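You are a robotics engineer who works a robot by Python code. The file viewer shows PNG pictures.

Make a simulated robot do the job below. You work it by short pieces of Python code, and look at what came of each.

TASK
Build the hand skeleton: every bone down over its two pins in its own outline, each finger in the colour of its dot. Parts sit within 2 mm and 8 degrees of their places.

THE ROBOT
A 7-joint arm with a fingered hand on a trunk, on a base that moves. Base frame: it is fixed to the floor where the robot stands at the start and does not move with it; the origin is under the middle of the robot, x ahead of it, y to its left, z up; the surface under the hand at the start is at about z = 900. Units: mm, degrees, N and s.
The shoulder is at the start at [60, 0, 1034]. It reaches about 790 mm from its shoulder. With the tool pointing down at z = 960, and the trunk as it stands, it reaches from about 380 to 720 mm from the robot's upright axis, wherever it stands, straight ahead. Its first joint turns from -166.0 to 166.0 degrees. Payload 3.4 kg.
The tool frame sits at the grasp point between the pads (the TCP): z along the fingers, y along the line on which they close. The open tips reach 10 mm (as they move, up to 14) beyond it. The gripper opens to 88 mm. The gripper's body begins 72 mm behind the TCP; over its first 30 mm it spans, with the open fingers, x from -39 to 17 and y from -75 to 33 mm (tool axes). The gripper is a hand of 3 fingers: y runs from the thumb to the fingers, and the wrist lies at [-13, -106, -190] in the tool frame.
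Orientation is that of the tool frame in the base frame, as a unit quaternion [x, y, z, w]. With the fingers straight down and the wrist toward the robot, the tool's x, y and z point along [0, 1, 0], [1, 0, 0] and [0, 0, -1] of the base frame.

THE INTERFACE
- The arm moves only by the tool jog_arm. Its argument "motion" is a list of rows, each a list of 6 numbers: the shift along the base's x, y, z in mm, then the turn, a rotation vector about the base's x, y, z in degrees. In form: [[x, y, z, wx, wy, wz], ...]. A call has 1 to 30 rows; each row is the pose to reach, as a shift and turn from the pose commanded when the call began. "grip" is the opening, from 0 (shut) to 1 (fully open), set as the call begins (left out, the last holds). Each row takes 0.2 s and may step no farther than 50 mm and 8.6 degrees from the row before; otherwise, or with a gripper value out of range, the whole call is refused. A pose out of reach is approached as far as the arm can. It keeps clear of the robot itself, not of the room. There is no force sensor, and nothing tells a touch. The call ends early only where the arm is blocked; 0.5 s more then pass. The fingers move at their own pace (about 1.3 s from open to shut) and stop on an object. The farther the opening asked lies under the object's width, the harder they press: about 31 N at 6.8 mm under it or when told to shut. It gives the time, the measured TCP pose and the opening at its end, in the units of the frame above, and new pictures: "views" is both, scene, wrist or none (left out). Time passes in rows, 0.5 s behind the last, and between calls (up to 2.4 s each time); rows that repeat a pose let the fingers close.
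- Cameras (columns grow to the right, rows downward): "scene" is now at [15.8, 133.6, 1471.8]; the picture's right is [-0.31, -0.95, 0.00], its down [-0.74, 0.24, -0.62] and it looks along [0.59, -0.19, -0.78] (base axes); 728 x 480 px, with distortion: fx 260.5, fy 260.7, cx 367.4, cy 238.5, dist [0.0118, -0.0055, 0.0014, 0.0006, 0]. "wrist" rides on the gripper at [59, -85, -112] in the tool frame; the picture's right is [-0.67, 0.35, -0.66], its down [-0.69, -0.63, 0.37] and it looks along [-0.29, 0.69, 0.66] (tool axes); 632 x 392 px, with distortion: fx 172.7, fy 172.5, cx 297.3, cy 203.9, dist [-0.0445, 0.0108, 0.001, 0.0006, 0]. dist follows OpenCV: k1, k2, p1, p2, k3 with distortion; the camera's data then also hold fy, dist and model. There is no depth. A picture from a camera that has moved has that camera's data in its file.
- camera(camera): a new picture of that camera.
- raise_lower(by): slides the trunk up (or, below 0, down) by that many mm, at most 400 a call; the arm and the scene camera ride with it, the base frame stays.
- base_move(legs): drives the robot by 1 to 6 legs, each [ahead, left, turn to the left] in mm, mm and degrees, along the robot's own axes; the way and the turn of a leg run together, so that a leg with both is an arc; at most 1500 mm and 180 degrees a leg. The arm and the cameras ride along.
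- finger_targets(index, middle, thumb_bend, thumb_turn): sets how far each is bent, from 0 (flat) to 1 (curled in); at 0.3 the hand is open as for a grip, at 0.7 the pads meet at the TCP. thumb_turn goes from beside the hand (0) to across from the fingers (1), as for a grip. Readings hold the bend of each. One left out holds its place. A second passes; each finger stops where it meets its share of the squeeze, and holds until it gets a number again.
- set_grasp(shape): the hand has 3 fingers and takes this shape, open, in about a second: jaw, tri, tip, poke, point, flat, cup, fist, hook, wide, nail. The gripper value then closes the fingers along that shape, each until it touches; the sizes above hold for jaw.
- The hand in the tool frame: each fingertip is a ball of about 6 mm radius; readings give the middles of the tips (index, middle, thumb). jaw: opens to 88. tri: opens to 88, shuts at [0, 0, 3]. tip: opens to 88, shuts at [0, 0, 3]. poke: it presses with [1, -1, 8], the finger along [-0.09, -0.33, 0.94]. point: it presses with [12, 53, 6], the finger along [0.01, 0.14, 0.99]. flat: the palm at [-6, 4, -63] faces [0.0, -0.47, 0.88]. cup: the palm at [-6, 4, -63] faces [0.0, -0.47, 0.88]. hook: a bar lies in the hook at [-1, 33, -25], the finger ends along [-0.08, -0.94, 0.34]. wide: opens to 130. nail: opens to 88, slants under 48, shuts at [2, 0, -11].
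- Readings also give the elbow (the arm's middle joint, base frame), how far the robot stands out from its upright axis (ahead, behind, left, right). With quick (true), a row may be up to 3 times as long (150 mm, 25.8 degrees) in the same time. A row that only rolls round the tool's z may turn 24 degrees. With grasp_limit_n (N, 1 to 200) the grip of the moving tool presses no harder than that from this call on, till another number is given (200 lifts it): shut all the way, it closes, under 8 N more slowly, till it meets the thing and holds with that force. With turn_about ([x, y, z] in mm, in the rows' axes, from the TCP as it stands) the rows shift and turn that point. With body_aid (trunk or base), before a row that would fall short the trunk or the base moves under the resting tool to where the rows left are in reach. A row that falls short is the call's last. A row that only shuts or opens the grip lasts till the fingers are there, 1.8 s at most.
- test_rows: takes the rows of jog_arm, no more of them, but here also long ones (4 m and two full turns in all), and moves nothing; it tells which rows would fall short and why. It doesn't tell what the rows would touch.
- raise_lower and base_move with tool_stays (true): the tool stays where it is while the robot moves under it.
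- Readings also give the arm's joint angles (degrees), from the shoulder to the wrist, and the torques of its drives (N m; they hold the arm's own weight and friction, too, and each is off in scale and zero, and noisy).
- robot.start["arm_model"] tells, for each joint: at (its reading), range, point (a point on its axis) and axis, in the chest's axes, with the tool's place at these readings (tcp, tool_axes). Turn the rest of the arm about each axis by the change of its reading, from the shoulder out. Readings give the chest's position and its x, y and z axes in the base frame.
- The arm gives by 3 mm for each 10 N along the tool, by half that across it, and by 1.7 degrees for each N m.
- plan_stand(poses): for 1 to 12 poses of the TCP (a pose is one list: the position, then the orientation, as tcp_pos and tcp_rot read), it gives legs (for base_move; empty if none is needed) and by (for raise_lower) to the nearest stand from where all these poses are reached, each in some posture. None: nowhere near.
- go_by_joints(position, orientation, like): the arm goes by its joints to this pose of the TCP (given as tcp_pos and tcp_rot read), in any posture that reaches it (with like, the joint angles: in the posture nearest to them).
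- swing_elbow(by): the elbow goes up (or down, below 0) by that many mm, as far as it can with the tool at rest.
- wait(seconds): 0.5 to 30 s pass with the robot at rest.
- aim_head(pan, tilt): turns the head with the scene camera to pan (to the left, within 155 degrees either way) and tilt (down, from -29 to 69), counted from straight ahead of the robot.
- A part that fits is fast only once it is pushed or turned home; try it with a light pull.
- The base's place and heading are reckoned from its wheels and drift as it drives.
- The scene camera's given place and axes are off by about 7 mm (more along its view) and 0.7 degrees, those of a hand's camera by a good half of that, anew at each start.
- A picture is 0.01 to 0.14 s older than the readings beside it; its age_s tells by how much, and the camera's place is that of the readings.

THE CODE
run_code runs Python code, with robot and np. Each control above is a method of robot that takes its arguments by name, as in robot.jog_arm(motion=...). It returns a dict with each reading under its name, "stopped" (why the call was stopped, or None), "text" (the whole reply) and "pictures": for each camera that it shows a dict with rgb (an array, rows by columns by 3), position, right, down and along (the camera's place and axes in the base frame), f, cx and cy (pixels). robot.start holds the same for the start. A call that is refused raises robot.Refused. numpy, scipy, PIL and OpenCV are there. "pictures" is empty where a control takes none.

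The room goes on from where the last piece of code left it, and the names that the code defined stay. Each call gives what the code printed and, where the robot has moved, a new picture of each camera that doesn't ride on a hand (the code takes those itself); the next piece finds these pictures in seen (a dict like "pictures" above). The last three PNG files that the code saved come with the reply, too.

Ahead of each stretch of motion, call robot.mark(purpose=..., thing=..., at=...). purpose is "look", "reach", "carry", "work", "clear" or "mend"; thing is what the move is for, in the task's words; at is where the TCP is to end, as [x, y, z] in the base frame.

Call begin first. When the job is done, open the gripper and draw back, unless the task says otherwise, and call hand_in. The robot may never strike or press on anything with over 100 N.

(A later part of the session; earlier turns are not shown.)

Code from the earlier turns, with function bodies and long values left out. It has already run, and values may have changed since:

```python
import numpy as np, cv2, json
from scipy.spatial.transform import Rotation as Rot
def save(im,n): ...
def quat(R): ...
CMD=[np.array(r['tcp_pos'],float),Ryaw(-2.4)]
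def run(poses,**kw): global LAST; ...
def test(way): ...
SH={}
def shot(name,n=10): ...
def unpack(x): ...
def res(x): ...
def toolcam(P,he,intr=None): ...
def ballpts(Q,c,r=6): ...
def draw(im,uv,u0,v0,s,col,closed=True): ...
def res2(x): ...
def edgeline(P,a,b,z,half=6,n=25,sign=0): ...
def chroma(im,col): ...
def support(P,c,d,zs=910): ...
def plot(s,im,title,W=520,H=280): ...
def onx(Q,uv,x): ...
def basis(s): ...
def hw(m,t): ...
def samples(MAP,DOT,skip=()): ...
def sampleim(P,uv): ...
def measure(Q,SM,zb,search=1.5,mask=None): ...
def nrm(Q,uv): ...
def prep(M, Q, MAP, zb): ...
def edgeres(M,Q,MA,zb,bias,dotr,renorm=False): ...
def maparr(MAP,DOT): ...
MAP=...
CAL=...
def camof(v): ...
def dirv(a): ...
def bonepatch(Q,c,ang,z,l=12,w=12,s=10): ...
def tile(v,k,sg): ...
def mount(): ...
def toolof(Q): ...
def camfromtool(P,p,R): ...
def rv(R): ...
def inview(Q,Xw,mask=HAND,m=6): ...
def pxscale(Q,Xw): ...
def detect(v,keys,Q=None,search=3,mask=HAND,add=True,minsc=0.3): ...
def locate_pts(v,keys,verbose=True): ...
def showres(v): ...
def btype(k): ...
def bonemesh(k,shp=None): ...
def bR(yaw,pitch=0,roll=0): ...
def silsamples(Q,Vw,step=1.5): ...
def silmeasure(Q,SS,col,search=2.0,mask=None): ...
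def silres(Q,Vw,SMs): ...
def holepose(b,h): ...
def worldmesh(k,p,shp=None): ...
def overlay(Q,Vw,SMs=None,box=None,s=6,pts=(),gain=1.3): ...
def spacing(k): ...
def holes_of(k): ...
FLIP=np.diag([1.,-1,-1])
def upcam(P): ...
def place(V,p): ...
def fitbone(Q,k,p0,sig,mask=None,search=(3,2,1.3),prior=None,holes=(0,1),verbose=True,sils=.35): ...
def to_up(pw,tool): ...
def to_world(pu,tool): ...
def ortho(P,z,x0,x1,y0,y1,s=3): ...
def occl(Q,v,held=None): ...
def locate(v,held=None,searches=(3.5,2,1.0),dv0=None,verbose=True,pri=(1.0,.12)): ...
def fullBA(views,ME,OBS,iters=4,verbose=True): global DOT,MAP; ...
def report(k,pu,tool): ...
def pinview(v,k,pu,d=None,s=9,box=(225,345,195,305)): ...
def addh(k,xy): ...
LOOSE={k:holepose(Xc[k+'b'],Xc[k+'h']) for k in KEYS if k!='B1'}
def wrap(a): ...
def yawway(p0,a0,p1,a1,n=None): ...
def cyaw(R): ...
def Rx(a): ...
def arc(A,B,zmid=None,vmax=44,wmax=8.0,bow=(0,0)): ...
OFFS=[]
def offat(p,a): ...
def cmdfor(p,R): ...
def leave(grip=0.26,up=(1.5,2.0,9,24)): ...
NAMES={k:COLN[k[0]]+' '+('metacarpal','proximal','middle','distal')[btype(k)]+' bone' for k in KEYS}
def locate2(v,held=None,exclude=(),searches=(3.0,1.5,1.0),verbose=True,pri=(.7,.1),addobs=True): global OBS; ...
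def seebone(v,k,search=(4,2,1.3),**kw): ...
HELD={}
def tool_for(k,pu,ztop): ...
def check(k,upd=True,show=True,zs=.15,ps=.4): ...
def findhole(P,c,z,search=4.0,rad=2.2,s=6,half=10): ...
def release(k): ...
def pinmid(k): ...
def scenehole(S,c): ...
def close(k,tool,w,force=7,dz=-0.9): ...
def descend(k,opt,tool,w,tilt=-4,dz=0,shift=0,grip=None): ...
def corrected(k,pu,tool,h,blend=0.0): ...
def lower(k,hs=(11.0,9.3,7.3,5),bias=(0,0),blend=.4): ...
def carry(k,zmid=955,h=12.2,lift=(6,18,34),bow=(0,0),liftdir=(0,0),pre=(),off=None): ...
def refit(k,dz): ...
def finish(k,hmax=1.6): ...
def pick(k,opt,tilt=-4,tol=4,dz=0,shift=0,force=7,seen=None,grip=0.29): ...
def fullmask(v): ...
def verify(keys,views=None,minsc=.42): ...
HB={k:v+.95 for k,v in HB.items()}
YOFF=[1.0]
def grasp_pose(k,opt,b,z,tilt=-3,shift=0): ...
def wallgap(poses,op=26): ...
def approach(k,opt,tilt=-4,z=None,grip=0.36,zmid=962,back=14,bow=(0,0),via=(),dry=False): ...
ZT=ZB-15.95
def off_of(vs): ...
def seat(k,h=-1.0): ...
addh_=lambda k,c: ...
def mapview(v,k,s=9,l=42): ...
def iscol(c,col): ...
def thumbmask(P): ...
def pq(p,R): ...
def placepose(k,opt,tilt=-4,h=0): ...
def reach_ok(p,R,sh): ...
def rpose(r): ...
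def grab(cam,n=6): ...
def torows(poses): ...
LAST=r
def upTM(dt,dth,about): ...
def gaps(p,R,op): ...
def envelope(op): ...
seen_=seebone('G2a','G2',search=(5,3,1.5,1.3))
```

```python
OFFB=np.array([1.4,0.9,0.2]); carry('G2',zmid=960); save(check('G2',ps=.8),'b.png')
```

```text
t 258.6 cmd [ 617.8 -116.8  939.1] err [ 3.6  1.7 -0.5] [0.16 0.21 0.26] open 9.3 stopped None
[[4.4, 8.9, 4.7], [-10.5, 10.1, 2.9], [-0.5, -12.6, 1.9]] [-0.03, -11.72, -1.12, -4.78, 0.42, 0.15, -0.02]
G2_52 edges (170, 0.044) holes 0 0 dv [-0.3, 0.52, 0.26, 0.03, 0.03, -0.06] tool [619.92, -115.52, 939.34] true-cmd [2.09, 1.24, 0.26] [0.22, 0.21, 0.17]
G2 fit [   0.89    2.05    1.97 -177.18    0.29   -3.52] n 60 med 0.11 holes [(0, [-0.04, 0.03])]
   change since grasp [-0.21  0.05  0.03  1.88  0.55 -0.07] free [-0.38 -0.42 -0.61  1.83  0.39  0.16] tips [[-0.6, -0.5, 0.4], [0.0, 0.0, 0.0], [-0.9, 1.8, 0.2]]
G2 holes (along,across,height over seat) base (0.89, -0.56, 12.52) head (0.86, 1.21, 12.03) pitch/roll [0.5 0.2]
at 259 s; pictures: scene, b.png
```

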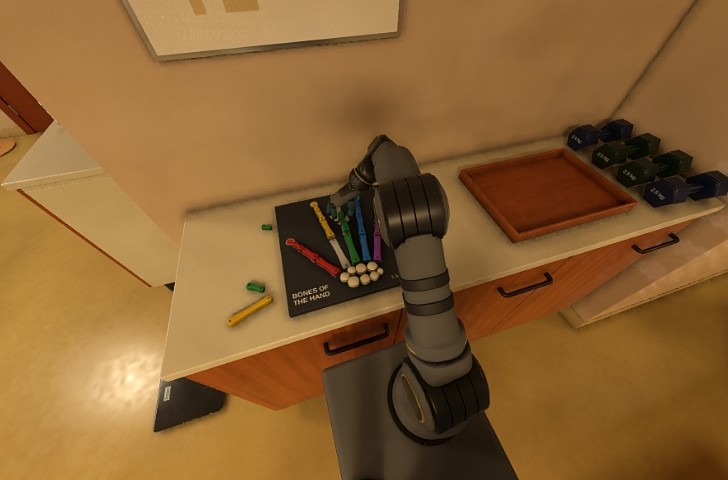

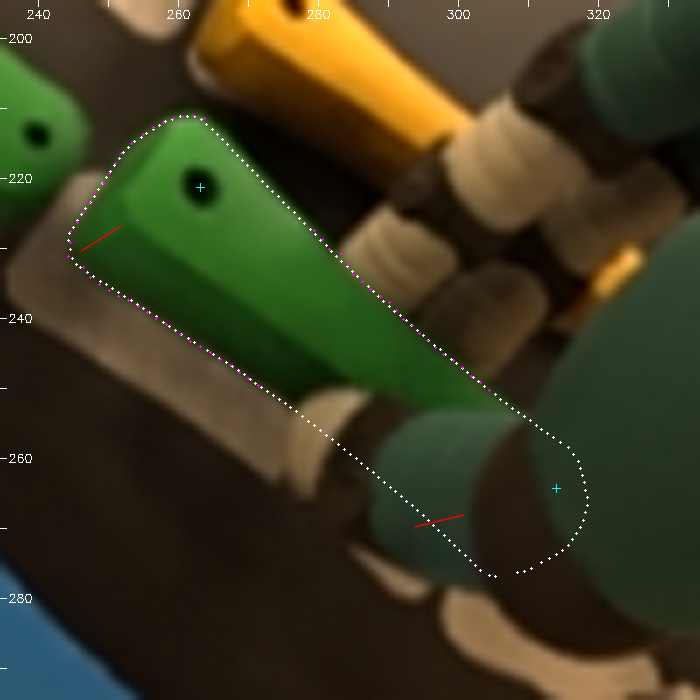

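```python
lower('G2',hs=(11.4,10.6),blend=0.2); save(check('G2',ps=.8),'a.png')
```

```text
t 259.3 cmd [ 617.2 -117.   937.4] err [2.7 2.2 1. ] [0.15 0.27 0.36] open 9.3 stopped None
[-0.41, -10.77, -0.84, -4.87, 0.46, 0.17, 0.05]
G2_53 edges (162, 0.046) holes 0 0 dv [-0.79, 0.01, -0.51, 0.04, 0.03, -0.03] tool [618.84, -115.4, 937.68] true-cmd [1.68, 1.61, 0.27] [0.14, 0.21, 0.4]
G2 fit [   0.88    2.      1.97 -177.21    0.07   -3.52] n 58 med 0.15 holes [(0, [-0.02, 0.04])]
   change since grasp [-0.22  0.01  0.02  1.85  0.33 -0.06] free [-0.37 -0.32 -0.45  1.67  0.05  0.43] tips [[-0.6, -0.5, 0.4], [0.0, 0.0, 0.0], [-0.9, 1.8, 0.2]]
G2 holes (along,across,height over seat) base (-0.27, 0.37, 10.52) head (-0.27, 0.56, 10.73) pitch/roll [-0.2 -0.1]
at 259 s; pictures: scene, a.png
```

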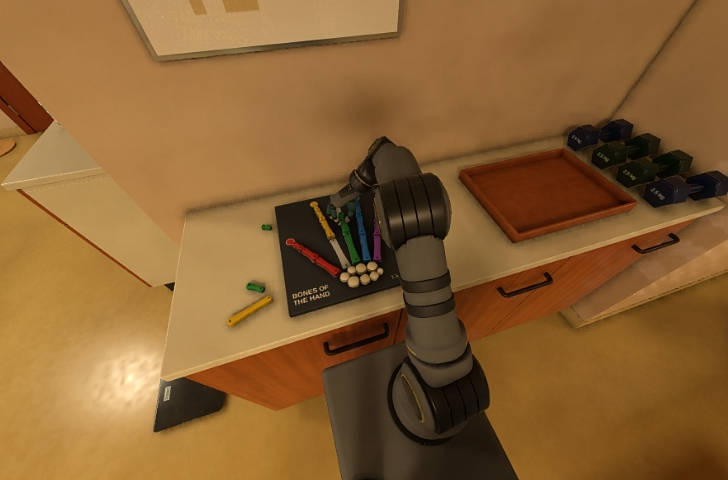

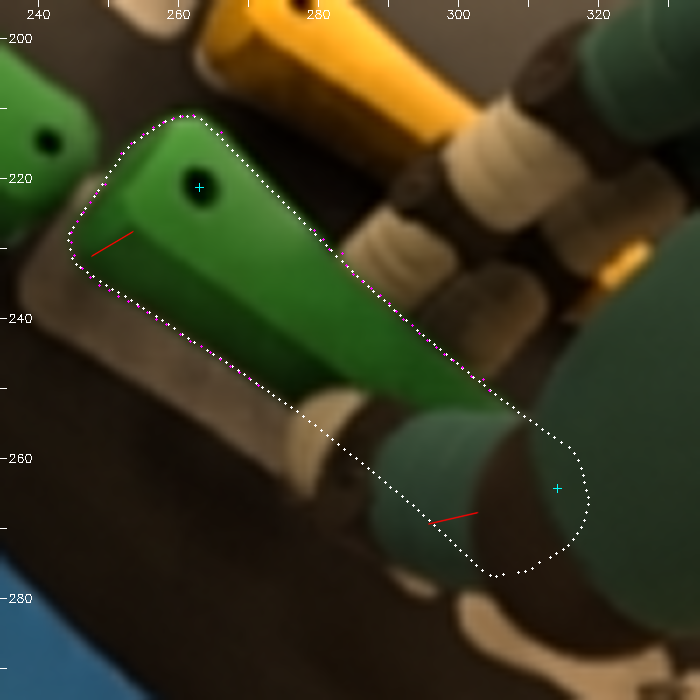

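```python
lower('G2',hs=(9.9,8.8,7.0,4.5),blend=0.15); save(check('G2',ps=1.2),'a.png')
```

```text
t 260.4 cmd [ 617.4 -117.4  931.3] err [2.5 1.1 0.2] [0.06 0.07 0.55] open 9.3 stopped None
[0.16, -10.75, -0.87, -4.75, 0.49, 0.17, -0.03]
G2_54 edges (151, 0.051) holes 0 0 dv [-0.4, -0.26, 0.21, -0.03, -0.04, 0.02] tool [619.33, -116.01, 931.51] true-cmd [1.89, 1.37, 0.21] [0.19, -0.01, 0.63]
G2 fit [   0.73    2.      1.95 -177.7    -0.4    -3.2 ] n 42 med 0.15 holes [(0, [0.07, -0.06])]
   change since grasp [-0.37  0.    0.01  1.35 -0.14  0.25] free [-0.73 -0.76 -1.37  1.05 -0.35  2.19] tips [[-0.6, -0.5, 0.4], [0.0, 0.0, 0.0], [-0.9, 1.8, 0.2]]
G2 holes (along,across,height over seat) base (0.4, 0.02, 4.09) head (0.4, -0.29, 4.77) pitch/roll [-0.7  0.4]
at 260 s; pictures: scene, a.png
```

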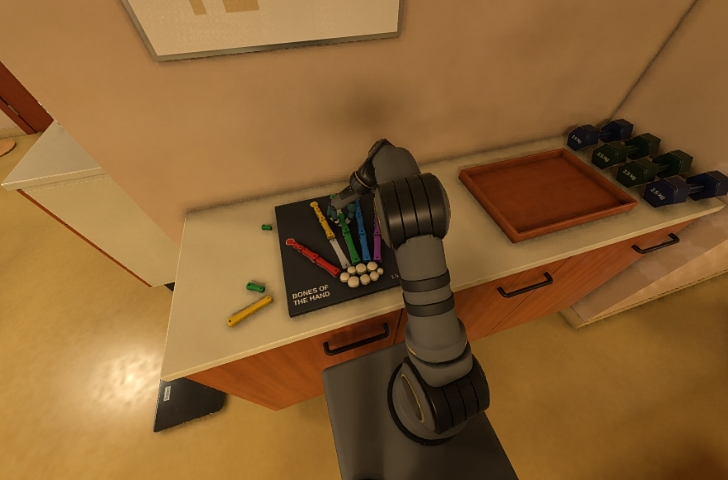

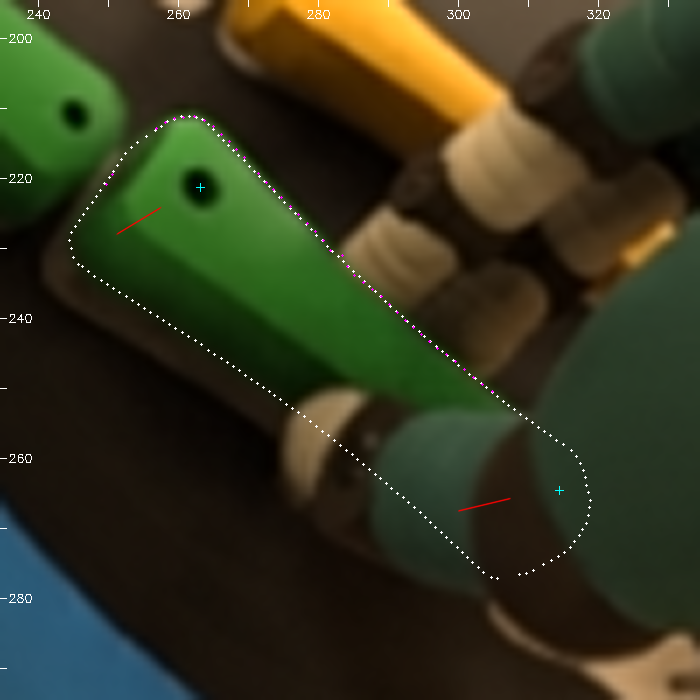

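```python
RELG=0.26; finish('G2')
```

```text
t 261.2 cmd [ 617.4 -117.4  925.9] err [3.4 0.7 0.9] [ 0.16 -0.16  0.08] open 9.3 stopped None
[-0.26, -10.52, -1.4, -3.85, 0.1, 0.14, 0.07]
G2_55 edges (148, 0.043) holes 0 0 dv [-0.08, 0.59, 0.18, 0.01, 0.06, -0.11] tool [619.55, -116.29, 926.88] true-cmd [2.1, 1.09, 1.01] [0.15, -0.06, 0.13]
G2 fit [   0.37    1.72    1.95 -177.28   -0.25   -3.17] n 40 med 0.13 holes [(0, [0.07, -0.07])]
   change since grasp [-0.73 -0.27  0.01  1.77  0.01  0.29] free [-1.08 -0.96 -1.26  1.39 -0.33  2.34] tips [[0.6, -0.6, -0.1], [0.0, 0.0, 0.0], [-0.9, 1.8, 0.2]]
G2 holes (along,across,height over seat) base (0.99, 0.06, -0.48) head (0.99, -0.32, 0.13) pitch/roll [-0.6  0.4]
t 262.7 cmd [ 617.4 -117.4  949.9] err [ 2.4  1.4 -0.1] [-0.07 -0.14  0.08] open 22.4 stopped None
G2r edges (155, 0.051) holes 0 0 dv [0.24, -0.32, 0.75, -0.02, -0.04, -0.05] tool [619.76, -116.73, 950.02] true-cmd [2.31, 0.65, 0.15] [0.15, -0.01, 0.06]
placed G2 offset [ 0.56 -0.2   0.17] 33
at 263 s; pictures: scene, a.png
```

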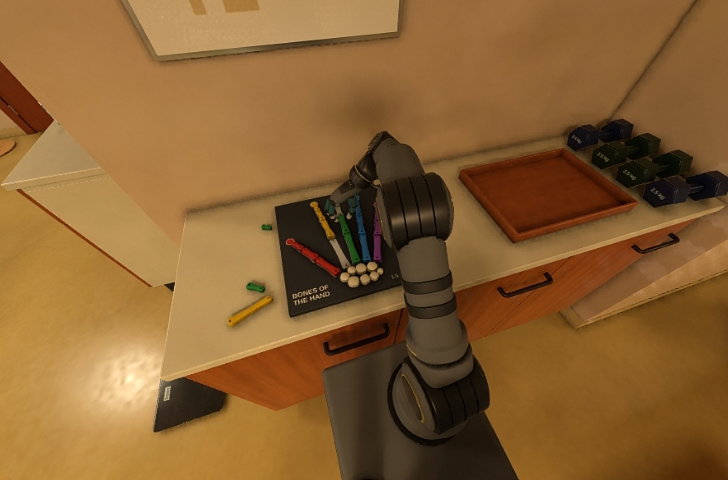

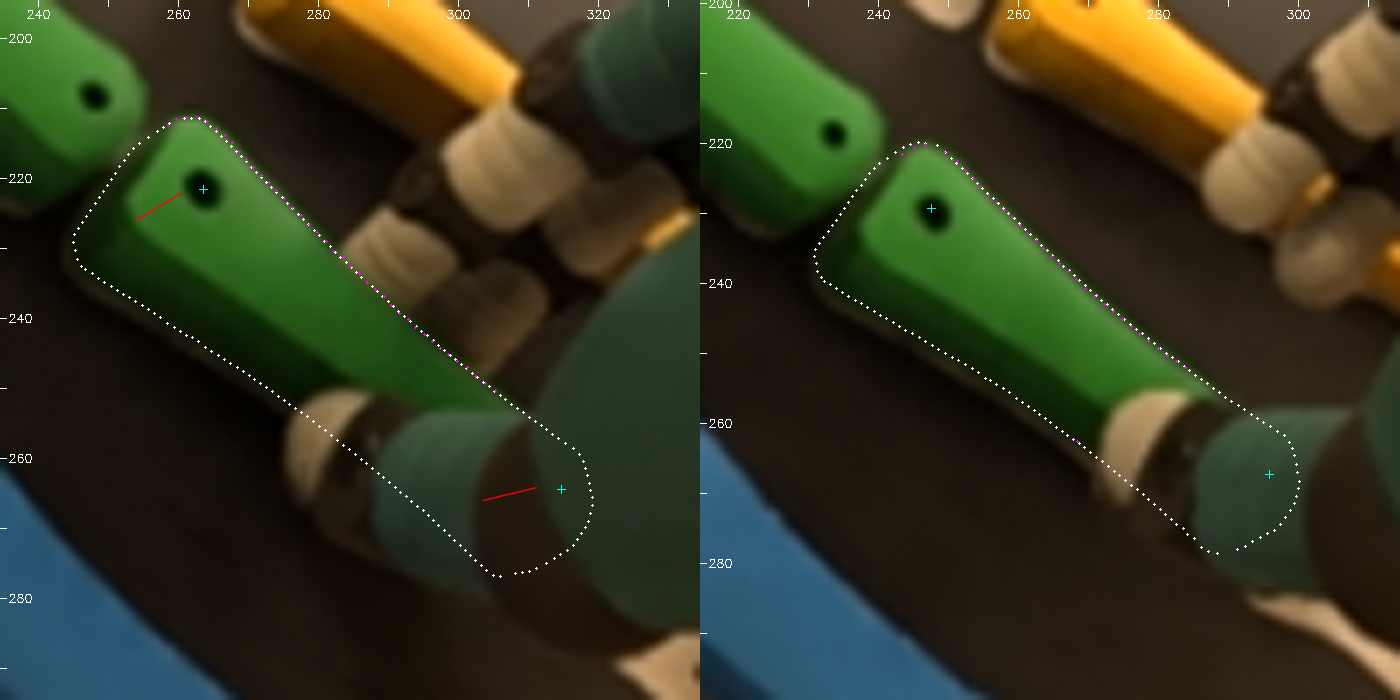

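```python
YOFF[0]=1.0; OFFC=np.array([1.9,0.4,0.3])
approach('G3','R',tilt=-2.5,grip=0.29,zmid=960); shot('G3a'); seen_=seebone('G3a','G3',search=(5,3,1.5,1.3))
Q=camof('G3a'); wy,dy=fitbone(Q,'Y1',np.r_[LOOSE['Y1'][:2],ZT+HB[0],LOOSE['Y1'][3],0,0],[5,5,.05,5,.05,.05],thumbmask(SH['G3a']),search=(8,5,3,1.5,1.3))
save(overlay(Q,place(bonemesh('G3'),seen_[1]),seen_[2],(225,335,190,300),7,place(holes_of('G3'),seen_[1])),'a.png')
```

```text
rows 17 wall gap [165.1  10. ]
t 266.6 cmd [499.1 146.2 942.8] err [ 1.9  0.6 -0.6] [-0.17 -0.17  0.09] open 25.3 stopped None
G3a edges 0 holes 0 0 dv [0.0, 0.0, 0.0, 0.0, 0.0, 0.0] tool [501.46, 146.93, 941.85] true-cmd [2.31, 0.7, -0.95] [-0.23, -0.31, 0.11]
G3 fit [ 511.99  140.    912.44 -126.17    0.01    0.  ] n 52 med 0.09 holes [(0, [-0.2, -0.06]), (1, [0.21, 0.06])]
   moved [ 0.08  0.54 -0.08]
Y1 fit [456.82 156.48 913.33 -73.52  -0.01  -0.01] n 172 med 0.27 holes [(0, [0.02, 0.02])]
at 267 s; pictures: scene, a.png
```

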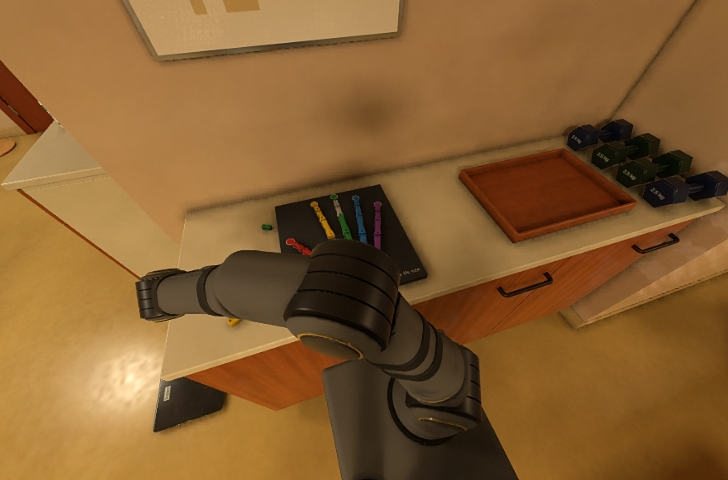

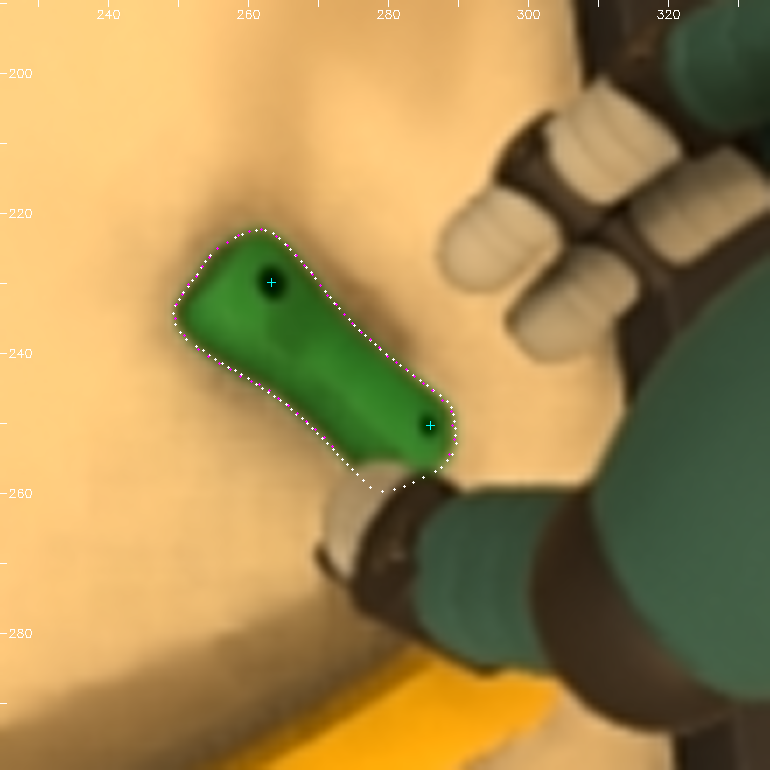

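```python
LOOSE['Y1']=wy[:4].copy(); oldG3b=SH['G3b']
pick('G3','R',tilt=-2.5,dz=-1.1,force=6,seen=seen_,grip=None)
save(np.hstack([cv2.resize(np.clip(P['rgb'][205:280,245:320]*1.3,0,255).astype(np.uint8),None,fx=9,fy=9,interpolation=cv2.INTER_CUBIC) for P in(oldG3b,SH['G3b'])]),'b.png')
```

```text
t 267.9 cmd [510.4 138.4 910.4] err [3.9 1.1 0.9] [-0.02 -0.09  0.13] open 25.4 stopped None
[[4.1, 19.6, 3.4], [-10.2, 20.0, 3.1], [-0.1, -19.3, 1.6]] [0.1, -9.52, -0.82, -3.98, -0.15, 0.12, 0.01]
G3b edges 0 holes 0 0 dv [0.0, 0.0, 0.0, 0.0, 0.0, 0.0] tool [513.64, 139.65, 910.84] true-cmd [3.24, 1.23, 0.46] [-0.04, -0.06, 0.08]
G3 fit [ 513.09  138.86  912.45 -125.94    0.      0.  ] n 50 med 0.12 holes [(0, [0.01, -0.03])]
   moved [ 1.1  -1.14  0.24]
   in hand before closing [  -0.96   -0.09    1.6  -179.74    0.     -2.19]
t 269.5 cmd [510.4 138.4 910.4] err [ 1.1  1.4 -0.5] [-0.02 -0.09  0.13] open 9.4 stopped None
[[4.8, 10.4, 3.4], [-8.9, 9.6, 3.6], [-0.2, -10.6, 2.1]] [0.04, -9.5, -0.63, -4.55, -0.21, 0.11, -0.01]
G3c edges 0 holes 0 0 dv [0.0, 0.0, 0.0, 0.0, 0.0, 0.0] tool [512.32, 139.48, 910.15] true-cmd [1.92, 1.06, -0.23] [-0.04, -0.03, 0.1]
G3 fit [  -0.08    0.92    2.27 -183.99    0.04   -2.16] n 47 med 0.15 holes [(0, [-0.11, -0.03])]
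G3 fit [   0.23    1.41    2.94 -183.39    1.15   -2.19] n 47 med 0.09 holes [(0, [-0.01, -0.0])]
   tip heights over the counter [7.  6.8 7.6]
at 270 s; pictures: scene, a.png, b.png
```

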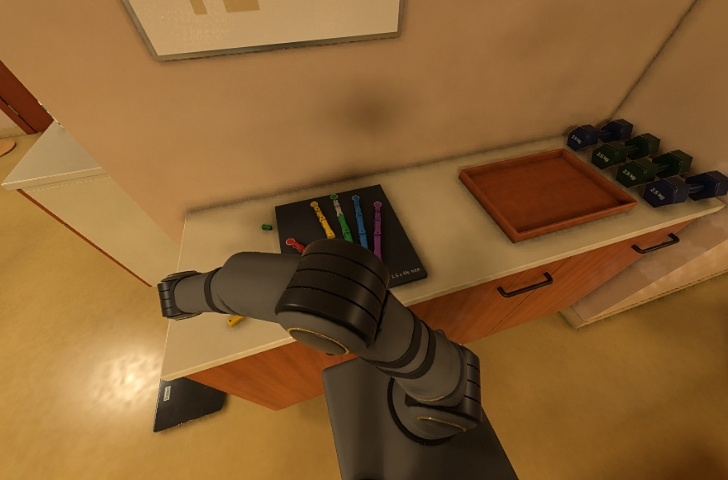

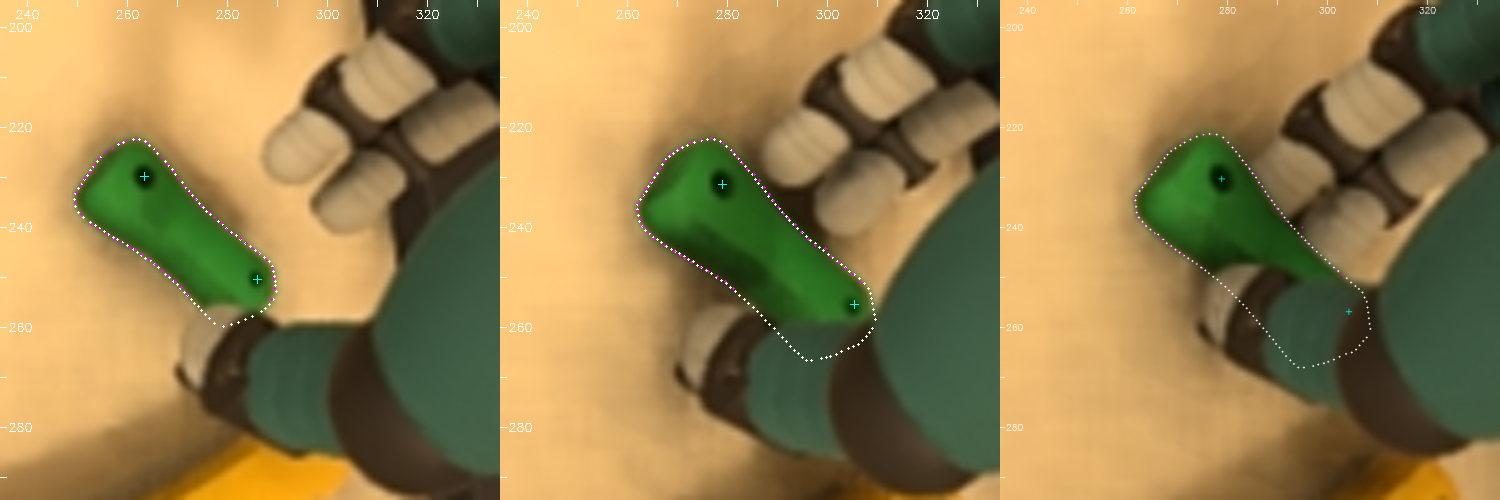

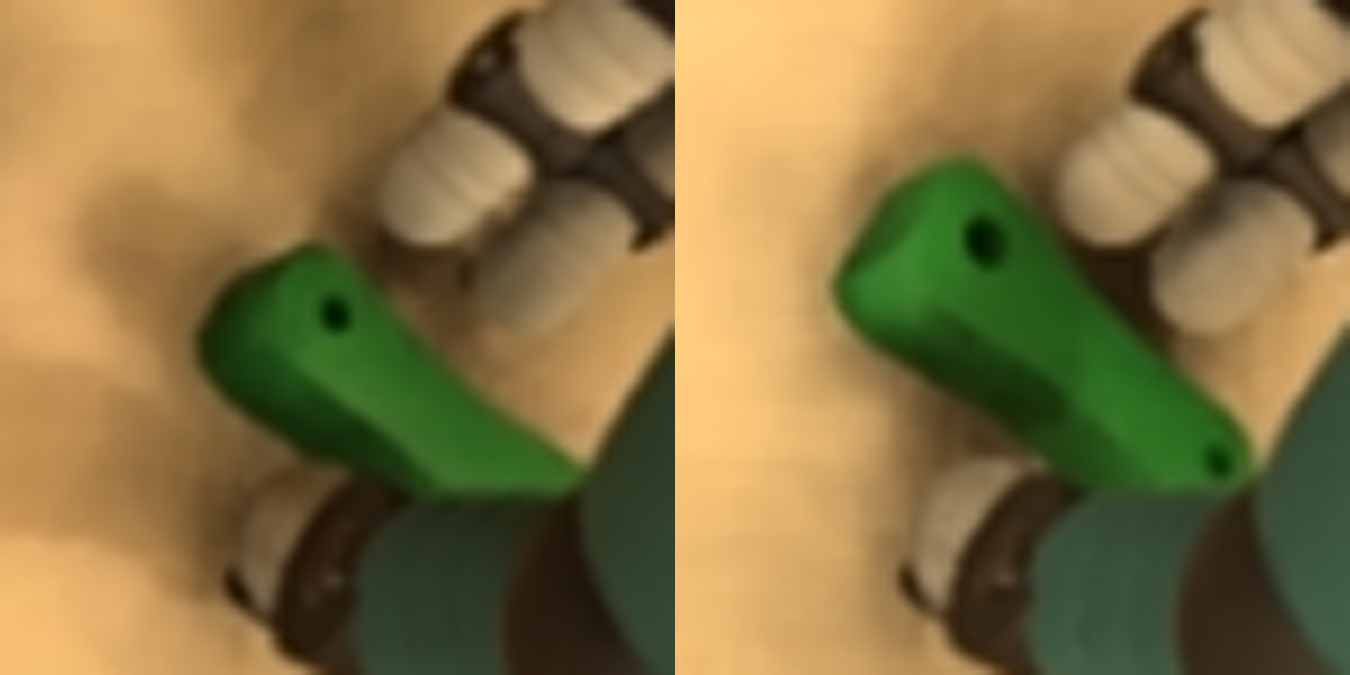

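```python
_bm=bonemesh
def flipmesh(k,shp=None):
    V=_bm(k).copy(); H=-V[...,2].min(); V[...,2]=-H-V[...,2]; V[...,1]*=-1; return V
for v,w0 in(('B4s',[513.26,137.86,912.44,-125.33,0,0]),('B4b',[511.9,139.46,912.44,-126.1,0,0]),('G3a',[512,140,912.44,-126.1,0,0]),('G3b',[513.1,138.9,912.44,-126,0,0])):
    for name,f in(('upright',_bm),('flipped',flipmesh)):
        bonemesh=f
        try:
            p_,d_=fitbone(camof(v),'G3',w0,[5,5,1,5,.05,.05],thumbmask(SH[v]),search=(2,1.5),verbose=False); e=silres(camof(v),place(f('G3'),p_),d_); print(v,name,len(d_),np.sqrt(np.mean(np.clip(e,-1,1)**2)).round(3),p_[:3].round(1))
        finally: bonemesh=_bm
save(np.hstack([cv2.resize(np.clip(SH[v]['rgb'][200:280,240:320]*1.3,0,255).astype(np.uint8),None,fx=5,fy=5,interpolation=cv2.INTER_CUBIC) for v in('G3b','Y3b','P3b','B3b')]),'b.png')
```

```text
B4s upright 104 0.228 [513.4 137.7 912.1]
B4s flipped 103 0.31 [513.1 138.1 911.4]
B4b upright 79 0.262 [512.1 139.  911.6]
B4b flipped 78 0.387 [511.8 139.6 911.2]
G3a upright 52 0.164 [512.3 139.4 911.5]
G3a flipped 51 0.386 [511.7 140.4 911.9]
G3b upright 51 0.197 [513.  139.1 912.7]
G3b flipped 54 0.313 [512.3 139.9 912.3]
at 270 s; pictures: b.png
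```

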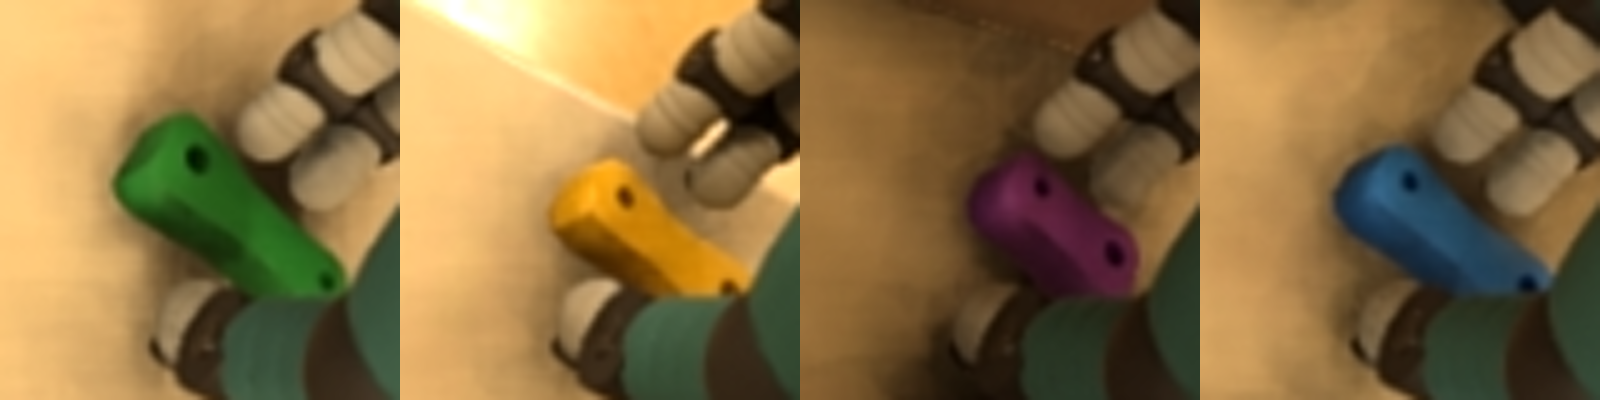

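```python
OFFS[:]=[o for o in OFFS if o[0][2]>925]; OFFB=np.array([1.6,0.9,0.3]); carry('G3',zmid=960); save(check('G3',ps=.8),'b.png')
```

```text
t 274.7 cmd [ 676.3 -121.   938.1] err [ 2.2  1.8 -1.3] [-0.06  0.46  0.28] open 9.4 stopped None
[[4.6, 11.4, 2.4], [-8.9, 8.7, 3.0], [0.9, -10.6, 1.3]] [-0.01, -13.65, 0.69, -4.98, 0.49, 0.07, -0.01]
G3_56 edges (156, 0.035) holes 0 0 dv [-0.23, 0.41, 1.02, -0.04, 0.0, 0.03] tool [677.94, -119.56, 937.67] true-cmd [1.67, 1.48, -0.4] [-0.05, 0.54, 0.2]
G3 fit [   0.35    0.94    2.28 -183.77    0.06   -2.07] n 44 med 0.16 holes [(0, [0.05, -0.02])]
   change since grasp [0.43 0.01 0.01 0.22 0.02 0.09] free [ 0.42  0.16  0.1  -0.81 -1.31  1.07] tips [[-0.2, 1.0, -1.0], [0.0, -0.9, -0.6], [1.1, 0.0, -0.8]]
G3 holes (along,across,height over seat) base (-0.38, 0.54, 11.61) head (-0.38, 0.56, 11.41) pitch/roll [ 0.4 -0. ]
at 275 s; pictures: scene, b.png
```

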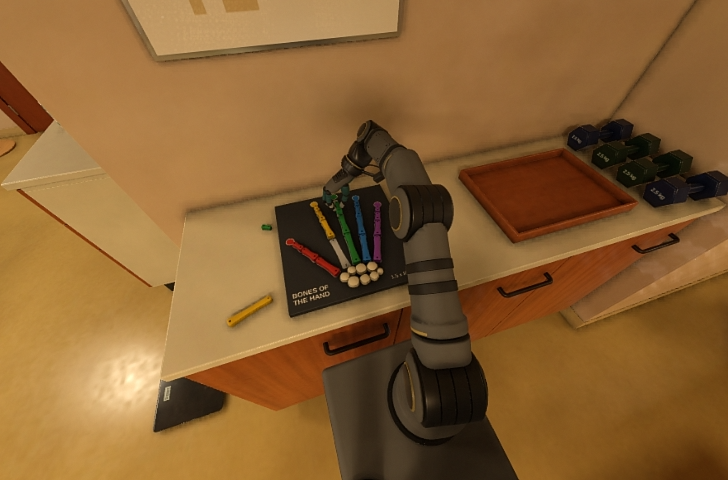

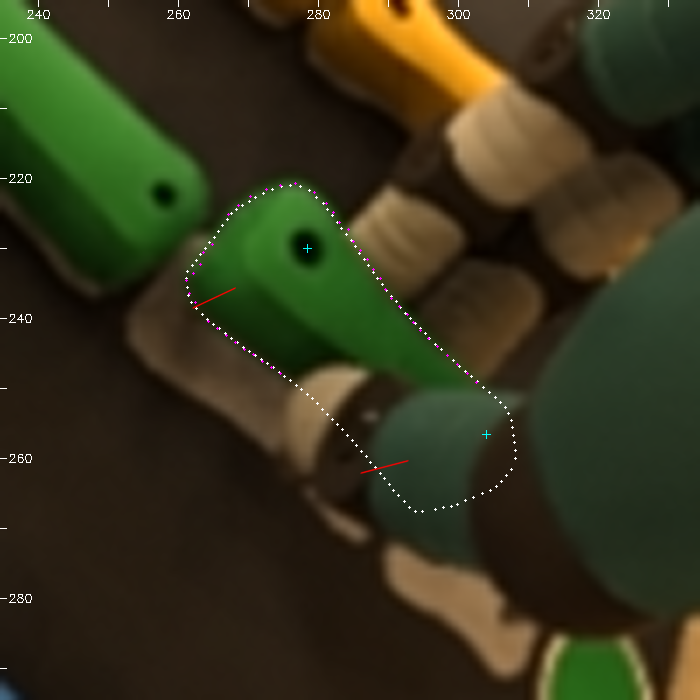

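```python
lower('G3',hs=(10.8,10.0,8.8,7.0,4.5),blend=0.2); save(check('G3',ps=1.2),'a.png')
```

```text
t 276.2 cmd [ 676.6 -121.5  930.9] err [1.5 2.4 0.7] [-0.39  0.38  0.31] open 8.8 stopped None
[0.62, -11.6, 0.33, -4.93, 0.14, -0.15, -0.07]
G3_57 edges (151, 0.044) holes 0 0 dv [-0.46, -0.73, 0.79, -0.03, -0.03, -0.05] tool [677.43, -120.36, 932.34] true-cmd [0.78, 1.13, 1.43] [-0.24, 0.36, 0.26]
G3 fit [   1.63    1.51    2.27 -181.     -1.14   -1.83] n 30 med 0.23 holes [(0, [0.36, -0.07])]
   change since grasp [ 1.71  0.58 -0.01  2.99 -1.18  0.33] free [ 1.33  0.29 -0.88  0.69 -4.23  4.43] tips [[0.5, -0.5, -0.6], [0.0, -1.4, -1.0], [1.5, -1.1, 0.9]]
G3 holes (along,across,height over seat) base (-2.08, -1.71, 5.74) head (-2.13, -0.16, 6.56) pitch/roll [-1.5  0. ]
at 276 s; pictures: scene, a.png
```

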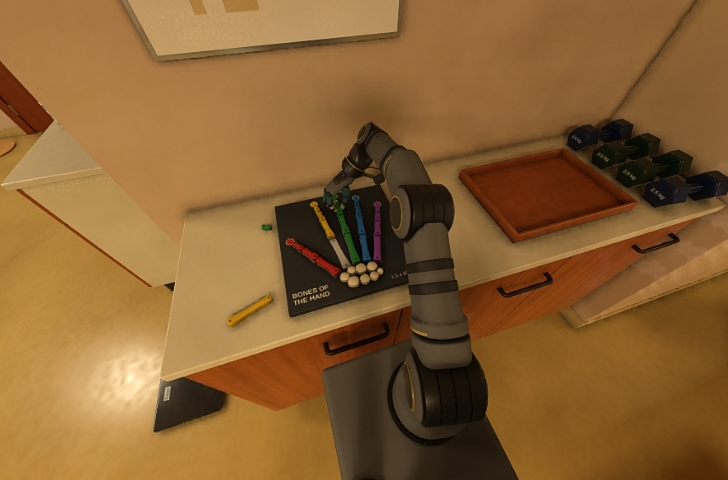

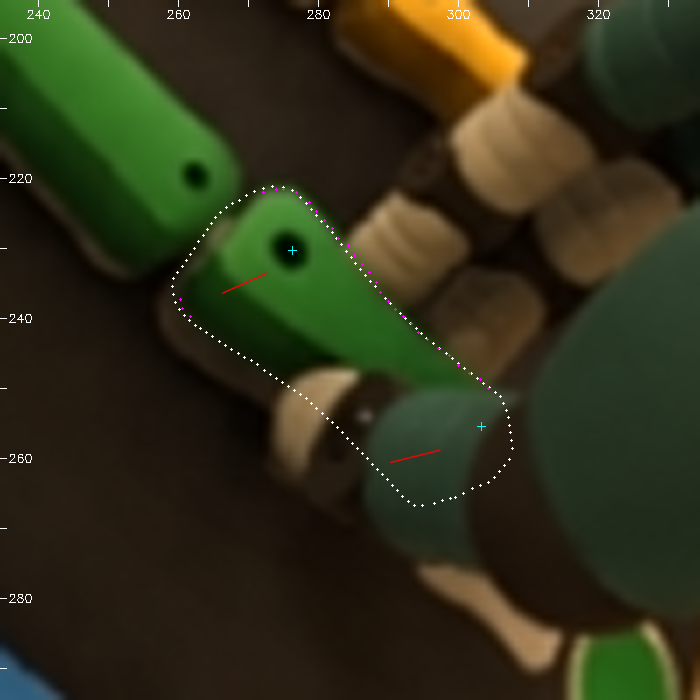

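```python
shot('G3x',24); P=SH['G3x']; Q=upcam(P); m=thumbmask(P); ims=[]
for p0_ in ([1,1.2,2.3,-183,-8,-2],[1,1.2,2.3,-183,0,-2],[1,1.2,3.5,-183,-12,-2]):
    pf,d=fitbone(Q,'G3',p0_,[5,5,1.5,8,15,8],m,search=(3,2,1.3)); report('G3',pf,HELD['tool'])
a=overlay(Q,place(bonemesh('G3'),pf),d,(245,320,205,280),7,place(holes_of('G3'),pf))
for v in('G3_56','G3x'): ims.append(cv2.resize((np.clip(SH[v]['rgb'][205:280,245:320]/255*1.6,0,1)**.65*255).astype(np.uint8),a.shape[1::-1],interpolation=cv2.INTER_CUBIC))
save(np.hstack(ims+[a]),'a.png')
```

```text
G3 fit [   1.45    2.22    2.75 -188.11  -10.69    3.93] n 34 med 0.2 holes [(0, [-0.0, -0.01])]
G3 holes (along,across,height over seat) base (-1.55, -0.38, 3.63) head (-2.22, -2.9, 9.58) pitch/roll [-10.8   5.9]
G3 fit [   1.45    2.2     2.72 -187.9   -10.38    3.93] n 34 med 0.2 holes [(0, [-0.0, -0.01])]
G3 holes (along,across,height over seat) base (-1.57, -0.43, 3.69) head (-2.19, -2.83, 9.47) pitch/roll [-10.5   5.9]
G3 fit [   1.86    2.85    3.64 -186.8    -8.78    3.38] n 30 med 0.15 holes [(0, [0.0, -0.0])]
G3 holes (along,across,height over seat) base (-2.04, -1.44, 5.02) head (-2.47, -3.23, 9.94) pitch/roll [-8.9  5.3]
at 276 s; pictures: a.png
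```

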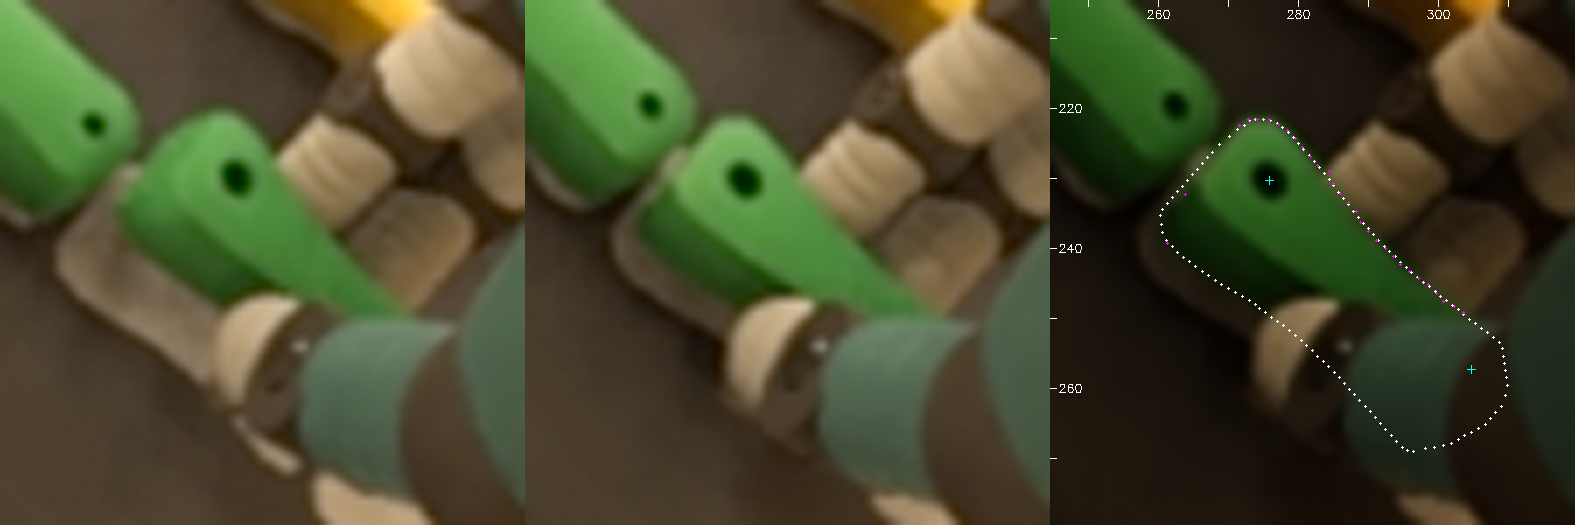

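```python
def pose_for(k,pu,hhead,pitch):
    Rb=bR(MAP[k][2],pitch,0); H=HB[btype(k)]; hl=holes_of(k)[1]
    tgt=np.r_[pinmid(k)+dirv(MAP[k][2])*hl[0],CAL['zb']+hhead]; o=tgt-Rb@(hl-[0,0,H]); U=Rb@bR(*pu[3:6]).T
    return o-U@pu[:3],U@FLIP
def rep2(k,pu,tool):
    w=to_world(pu,tool); d=dirv(MAP[k][2]); n=np.array([-d[1],d[0]]); H=HB[btype(k)]; out=[]
    for j,h in enumerate(place(holes_of(k)-[0,0,H],w)):
        e=h[:2]-(pinmid(k)+d*holes_of(k)[j,0]); out.append(np.round([e@d,e@n,h[2]-CAL['zb']],2).tolist())
    print('  hole mouths (along,across,height): base',out[0],'head',out[1],'pitch/roll',w[4:].round(1)); return np.array(out)
pu=np.array([1.45,2.2,2.72,-187.9,-10.4,3.0]); tool=HELD['tool']; rep2('G3',pu,tool)
p,R=pose_for('G3',pu,10.0,-4.0); off=np.array([1.1,1.2,0.4]); T=(p-off,R@tool[1].T@CMD[1]); print(p-tool[0],rv(R@tool[1].T))
c0=tuple(CMD); dR=Rot.from_matrix(T[1]@c0[1].T).as_rotvec()
rows=[(c0[0]+(T[0]-c0[0])*[a,a,b],Rot.from_rotvec(dR*a).as_matrix()@c0[1]) for a,b in((.15,.55),(.6,.9),(1,1),(1,1))][:3]
print(test(rows)[:22])
robot.mark(purpose='mend',thing=NAMES['G3']+': bring its head over the pin',at=p.round().tolist())
r=run(rows); print(r['joint torques'])
shot('G3y',20); tool=locate2('G3y',held=('G3',pu),pri=(1,.12)); P=SH['G3y']; Q=upcam(P)
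pf,d=fitbone(Q,'G3',pu,[5,5,1.0,8,4,4],thumbmask(P),search=(3,2,1.3)); rep2('G3',pf,tool)
a=overlay(Q,place(bonemesh('G3'),pf),d,(245,320,205,280),7,place(holes_of('G3'),pf))
save(np.hstack([cv2.resize((np.clip(SH[v]['rgb'][205:280,245:320]/255*1.6,0,1)**.65*255).astype(np.uint8),a.shape[1::-1],interpolation=cv2.INTER_CUBIC) for v in('G3x','G3y')]+[a]),'a.png')
```

```text
hole mouths (along,across,height): base [0.75, 0.46, 3.94] head [0.12, -1.94, 9.73] pitch/roll [-10.5   4.9]
[0.65909707 1.43833548 1.96989063] [-4.2791534   6.93092278  3.78615087]
every row is in reach

t 277.2 cmd [ 677.  -120.1  933.9] err [2.8 0.6 1. ] [0.07 0.02 0.29] open 9.4 stopped None
[-0.44, -13.84, 0.47, -5.29, 0.37, 0.22, 0.05]
G3y edges (164, 0.045) holes 0 0 dv [0.09, 0.5, 0.01, -0.04, -0.05, -0.05] tool [679.21, -119.5, 934.15] true-cmd [2.22, 0.63, 0.23] [0.01, 0.03, 0.15]
G3 fit [   0.81    2.75    3.63 -185.09   -2.83    1.94] n 45 med 0.17 holes [(0, [-0.02, 0.0])]
  hole mouths (along,across,height): base [0.43, -1.72, 10.49] head [0.35, -0.43, 8.62] pitch/roll [ 3.4 -0.5]
at 277 s; pictures: scene, a.png
```

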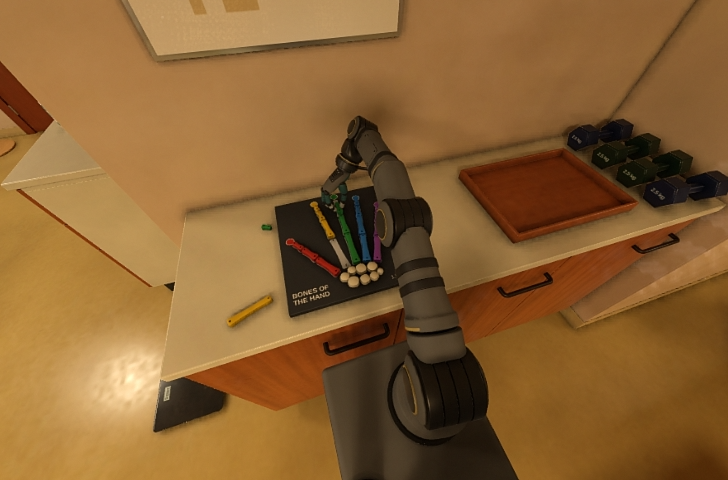

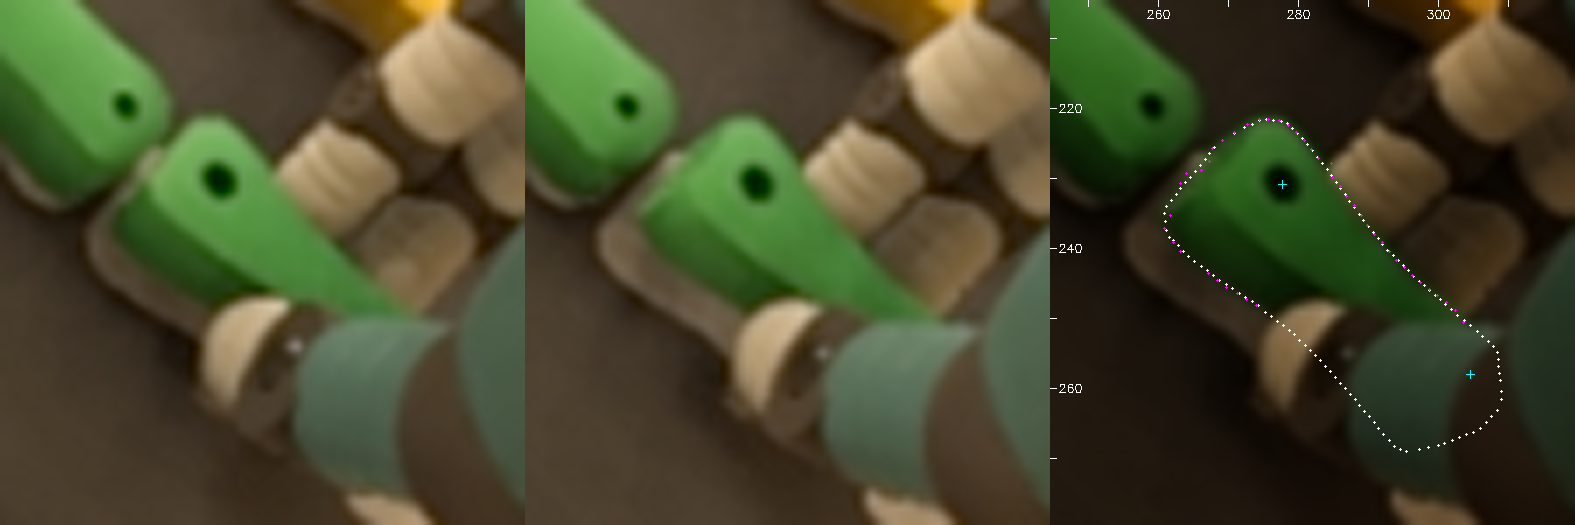

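```python
for v,tl in(('G3y',tool),):
  P=SH[v]; Q=upcam(P); m=thumbmask(P)
  for z in (1.8,2.4,3.0,3.6,4.2):
    pf,d=fitbone(Q,'G3',[.5,1.8,z,-185,-3,1],[5,5,.05,8,10,10],m,search=(2,1.3),verbose=False); e=silres(Q,place(bonemesh('G3'),pf),d); print(z,pf.round(2),len(d),np.sqrt(np.mean(np.clip(e,-.8,.8)**2)).round(3)); rep2('G3',pf,tl)
P=SH['G3_56']; Q=upcam(P); m=thumbmask(P)
for z in (1.8,2.4,3.0,3.6):
    pf,d=fitbone(Q,'G3',[.5,1.2,z,-184,0,-2],[5,5,.05,8,10,10],m,search=(2,1.3),verbose=False); e=silres(Q,place(bonemesh('G3'),pf),d); print('before',z,pf.round(2),len(d),np.sqrt(np.mean(np.clip(e,-.8,.8)**2)).round(3)); rep2('G3',pf,toolof(camof('G3_56')))
print(LAST['fingertips'],HELD['tips0'].tolist())
```

```text
1.8 [   0.13    1.37    1.8  -184.07   -1.84    1.34] 42 0.34
  hole mouths (along,across,height): base [0.54, -0.76, 8.85] head [0.4, 1.06, 6.42] pitch/roll [ 4.4 -1. ]
2.4 [   0.35    1.87    2.4  -184.6    -2.18    1.72] 42 0.329
  hole mouths (along,across,height): base [0.51, -1.03, 9.38] head [0.4, 0.51, 7.15] pitch/roll [ 4.  -0.7]
3.0 [   0.58    2.3     3.   -184.74   -2.33    1.76] 44 0.306
  hole mouths (along,across,height): base [0.43, -1.41, 9.97] head [0.33, 0.06, 7.82] pitch/roll [ 3.9 -0.7]
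3.6 [   0.81    2.73    3.6  -184.91   -2.54    1.82] 44 0.29
  hole mouths (along,across,height): base [0.37, -1.77, 10.55] head [0.27, -0.39, 8.51] pitch/roll [ 3.7 -0.6]
4.2 [   1.02    3.14    4.2  -185.16   -2.88    1.95] 43 0.278
  hole mouths (along,across,height): base [0.34, -2.09, 11.08] head [0.27, -0.84, 9.24] pitch/roll [ 3.3 -0.5]
before 1.8 [   0.2     0.66    1.8  -183.63    0.35   -1.37] 43 0.309
  hole mouths (along,across,height): base [-0.39, 0.95, 11.23] head [-0.39, 1.05, 10.86] pitch/roll [0.7 0.7]
before 2.4 [   0.43    1.16    2.4  -184.08    0.15   -0.98] 44 0.288
  hole mouths (along,across,height): base [-0.54, 0.62, 11.76] head [-0.54, 0.47, 11.49] pitch/roll [0.5 1.1]
before 3.0 [   0.64    1.62    3.   -184.42   -0.19   -0.81] 43 0.294
  hole mouths (along,across,height): base [-0.64, 0.26, 12.25] head [-0.65, -0.08, 12.17] pitch/roll [0.1 1.2]
before 3.6 [   0.86    2.05    3.6  -184.66   -0.47   -0.65] 43 0.274
  hole mouths (along,across,height): base [-0.77, -0.11, 12.76] head [-0.77, -0.59, 12.83] pitch/roll [-0.1  1.4]
[[5.3, 9.9, 2.8], [-9.7, 9.0, 2.5], [0.3, -12.4, 1.9]] [[4.8, 10.4, 3.4], [-8.9, 9.6, 3.6], [-0.2, -10.6, 2.1]]
at 277 s; pictures: none, as the robot has not moved
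```

```python
pu=np.array([0.47,2.08,2.7,-184.7,-2.25,1.7]); rep2('G3',pu,tool)
p,R=pose_for('G3',pu,7.6,3.6); off=(tool[0]-CMD[0])*.8+np.array([1.5,1.1,.3])*.2; T=(p-off,R@tool[1].T@CMD[1]); print(p-tool[0],rv(R@tool[1].T))
r=run([T,T]); print(r['joint torques'])
shot('G3z',16); tool=locate2('G3z',held=('G3',pu),pri=(1,.12)); P=SH['G3z']; Q=upcam(P)
pf,d=fitbone(Q,'G3',pu,[5,5,.1,8,3,3],thumbmask(P),search=(2,1.3)); rep2('G3',pf,tool)
save(overlay(Q,place(bonemesh('G3'),pf),d,(245,320,205,280),8,place(holes_of('G3'),pf)),'a.png')
```

```text
hole mouths (along,across,height): base [0.47, -1.21, 9.68] head [0.36, 0.27, 7.48] pitch/roll [ 4.  -0.7]
[-0.32119618  0.33256177  0.04782535] [ 0.68881888 -0.38858476 -2.73014237]
t 278.3 cmd [ 676.8 -119.9  933.9] err [1.9 0.5 0.4] [-0.41  0.27  0.49] open 9.4 stopped None
[-0.2, -13.75, 0.61, -5.26, 0.46, 0.19, 0.01]
G3z edges (163, 0.052) holes 0 0 dv [-0.34, -0.14, 0.27, -0.04, -0.04, -0.1] tool [678.14, -119.13, 934.01] true-cmd [1.33, 0.75, 0.06] [-0.25, 0.27, 0.42]
G3 fit [   0.41    2.12    2.71 -184.39   -2.2     1.65] n 37 med 0.11 holes [(0, [0.0, 0.01])]
  hole mouths (along,across,height): base [-0.66, -0.25, 9.51] head [-0.73, 0.05, 7.35] pitch/roll [ 3.9 -0.3]
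at 278 s; pictures: scene, a.png
```

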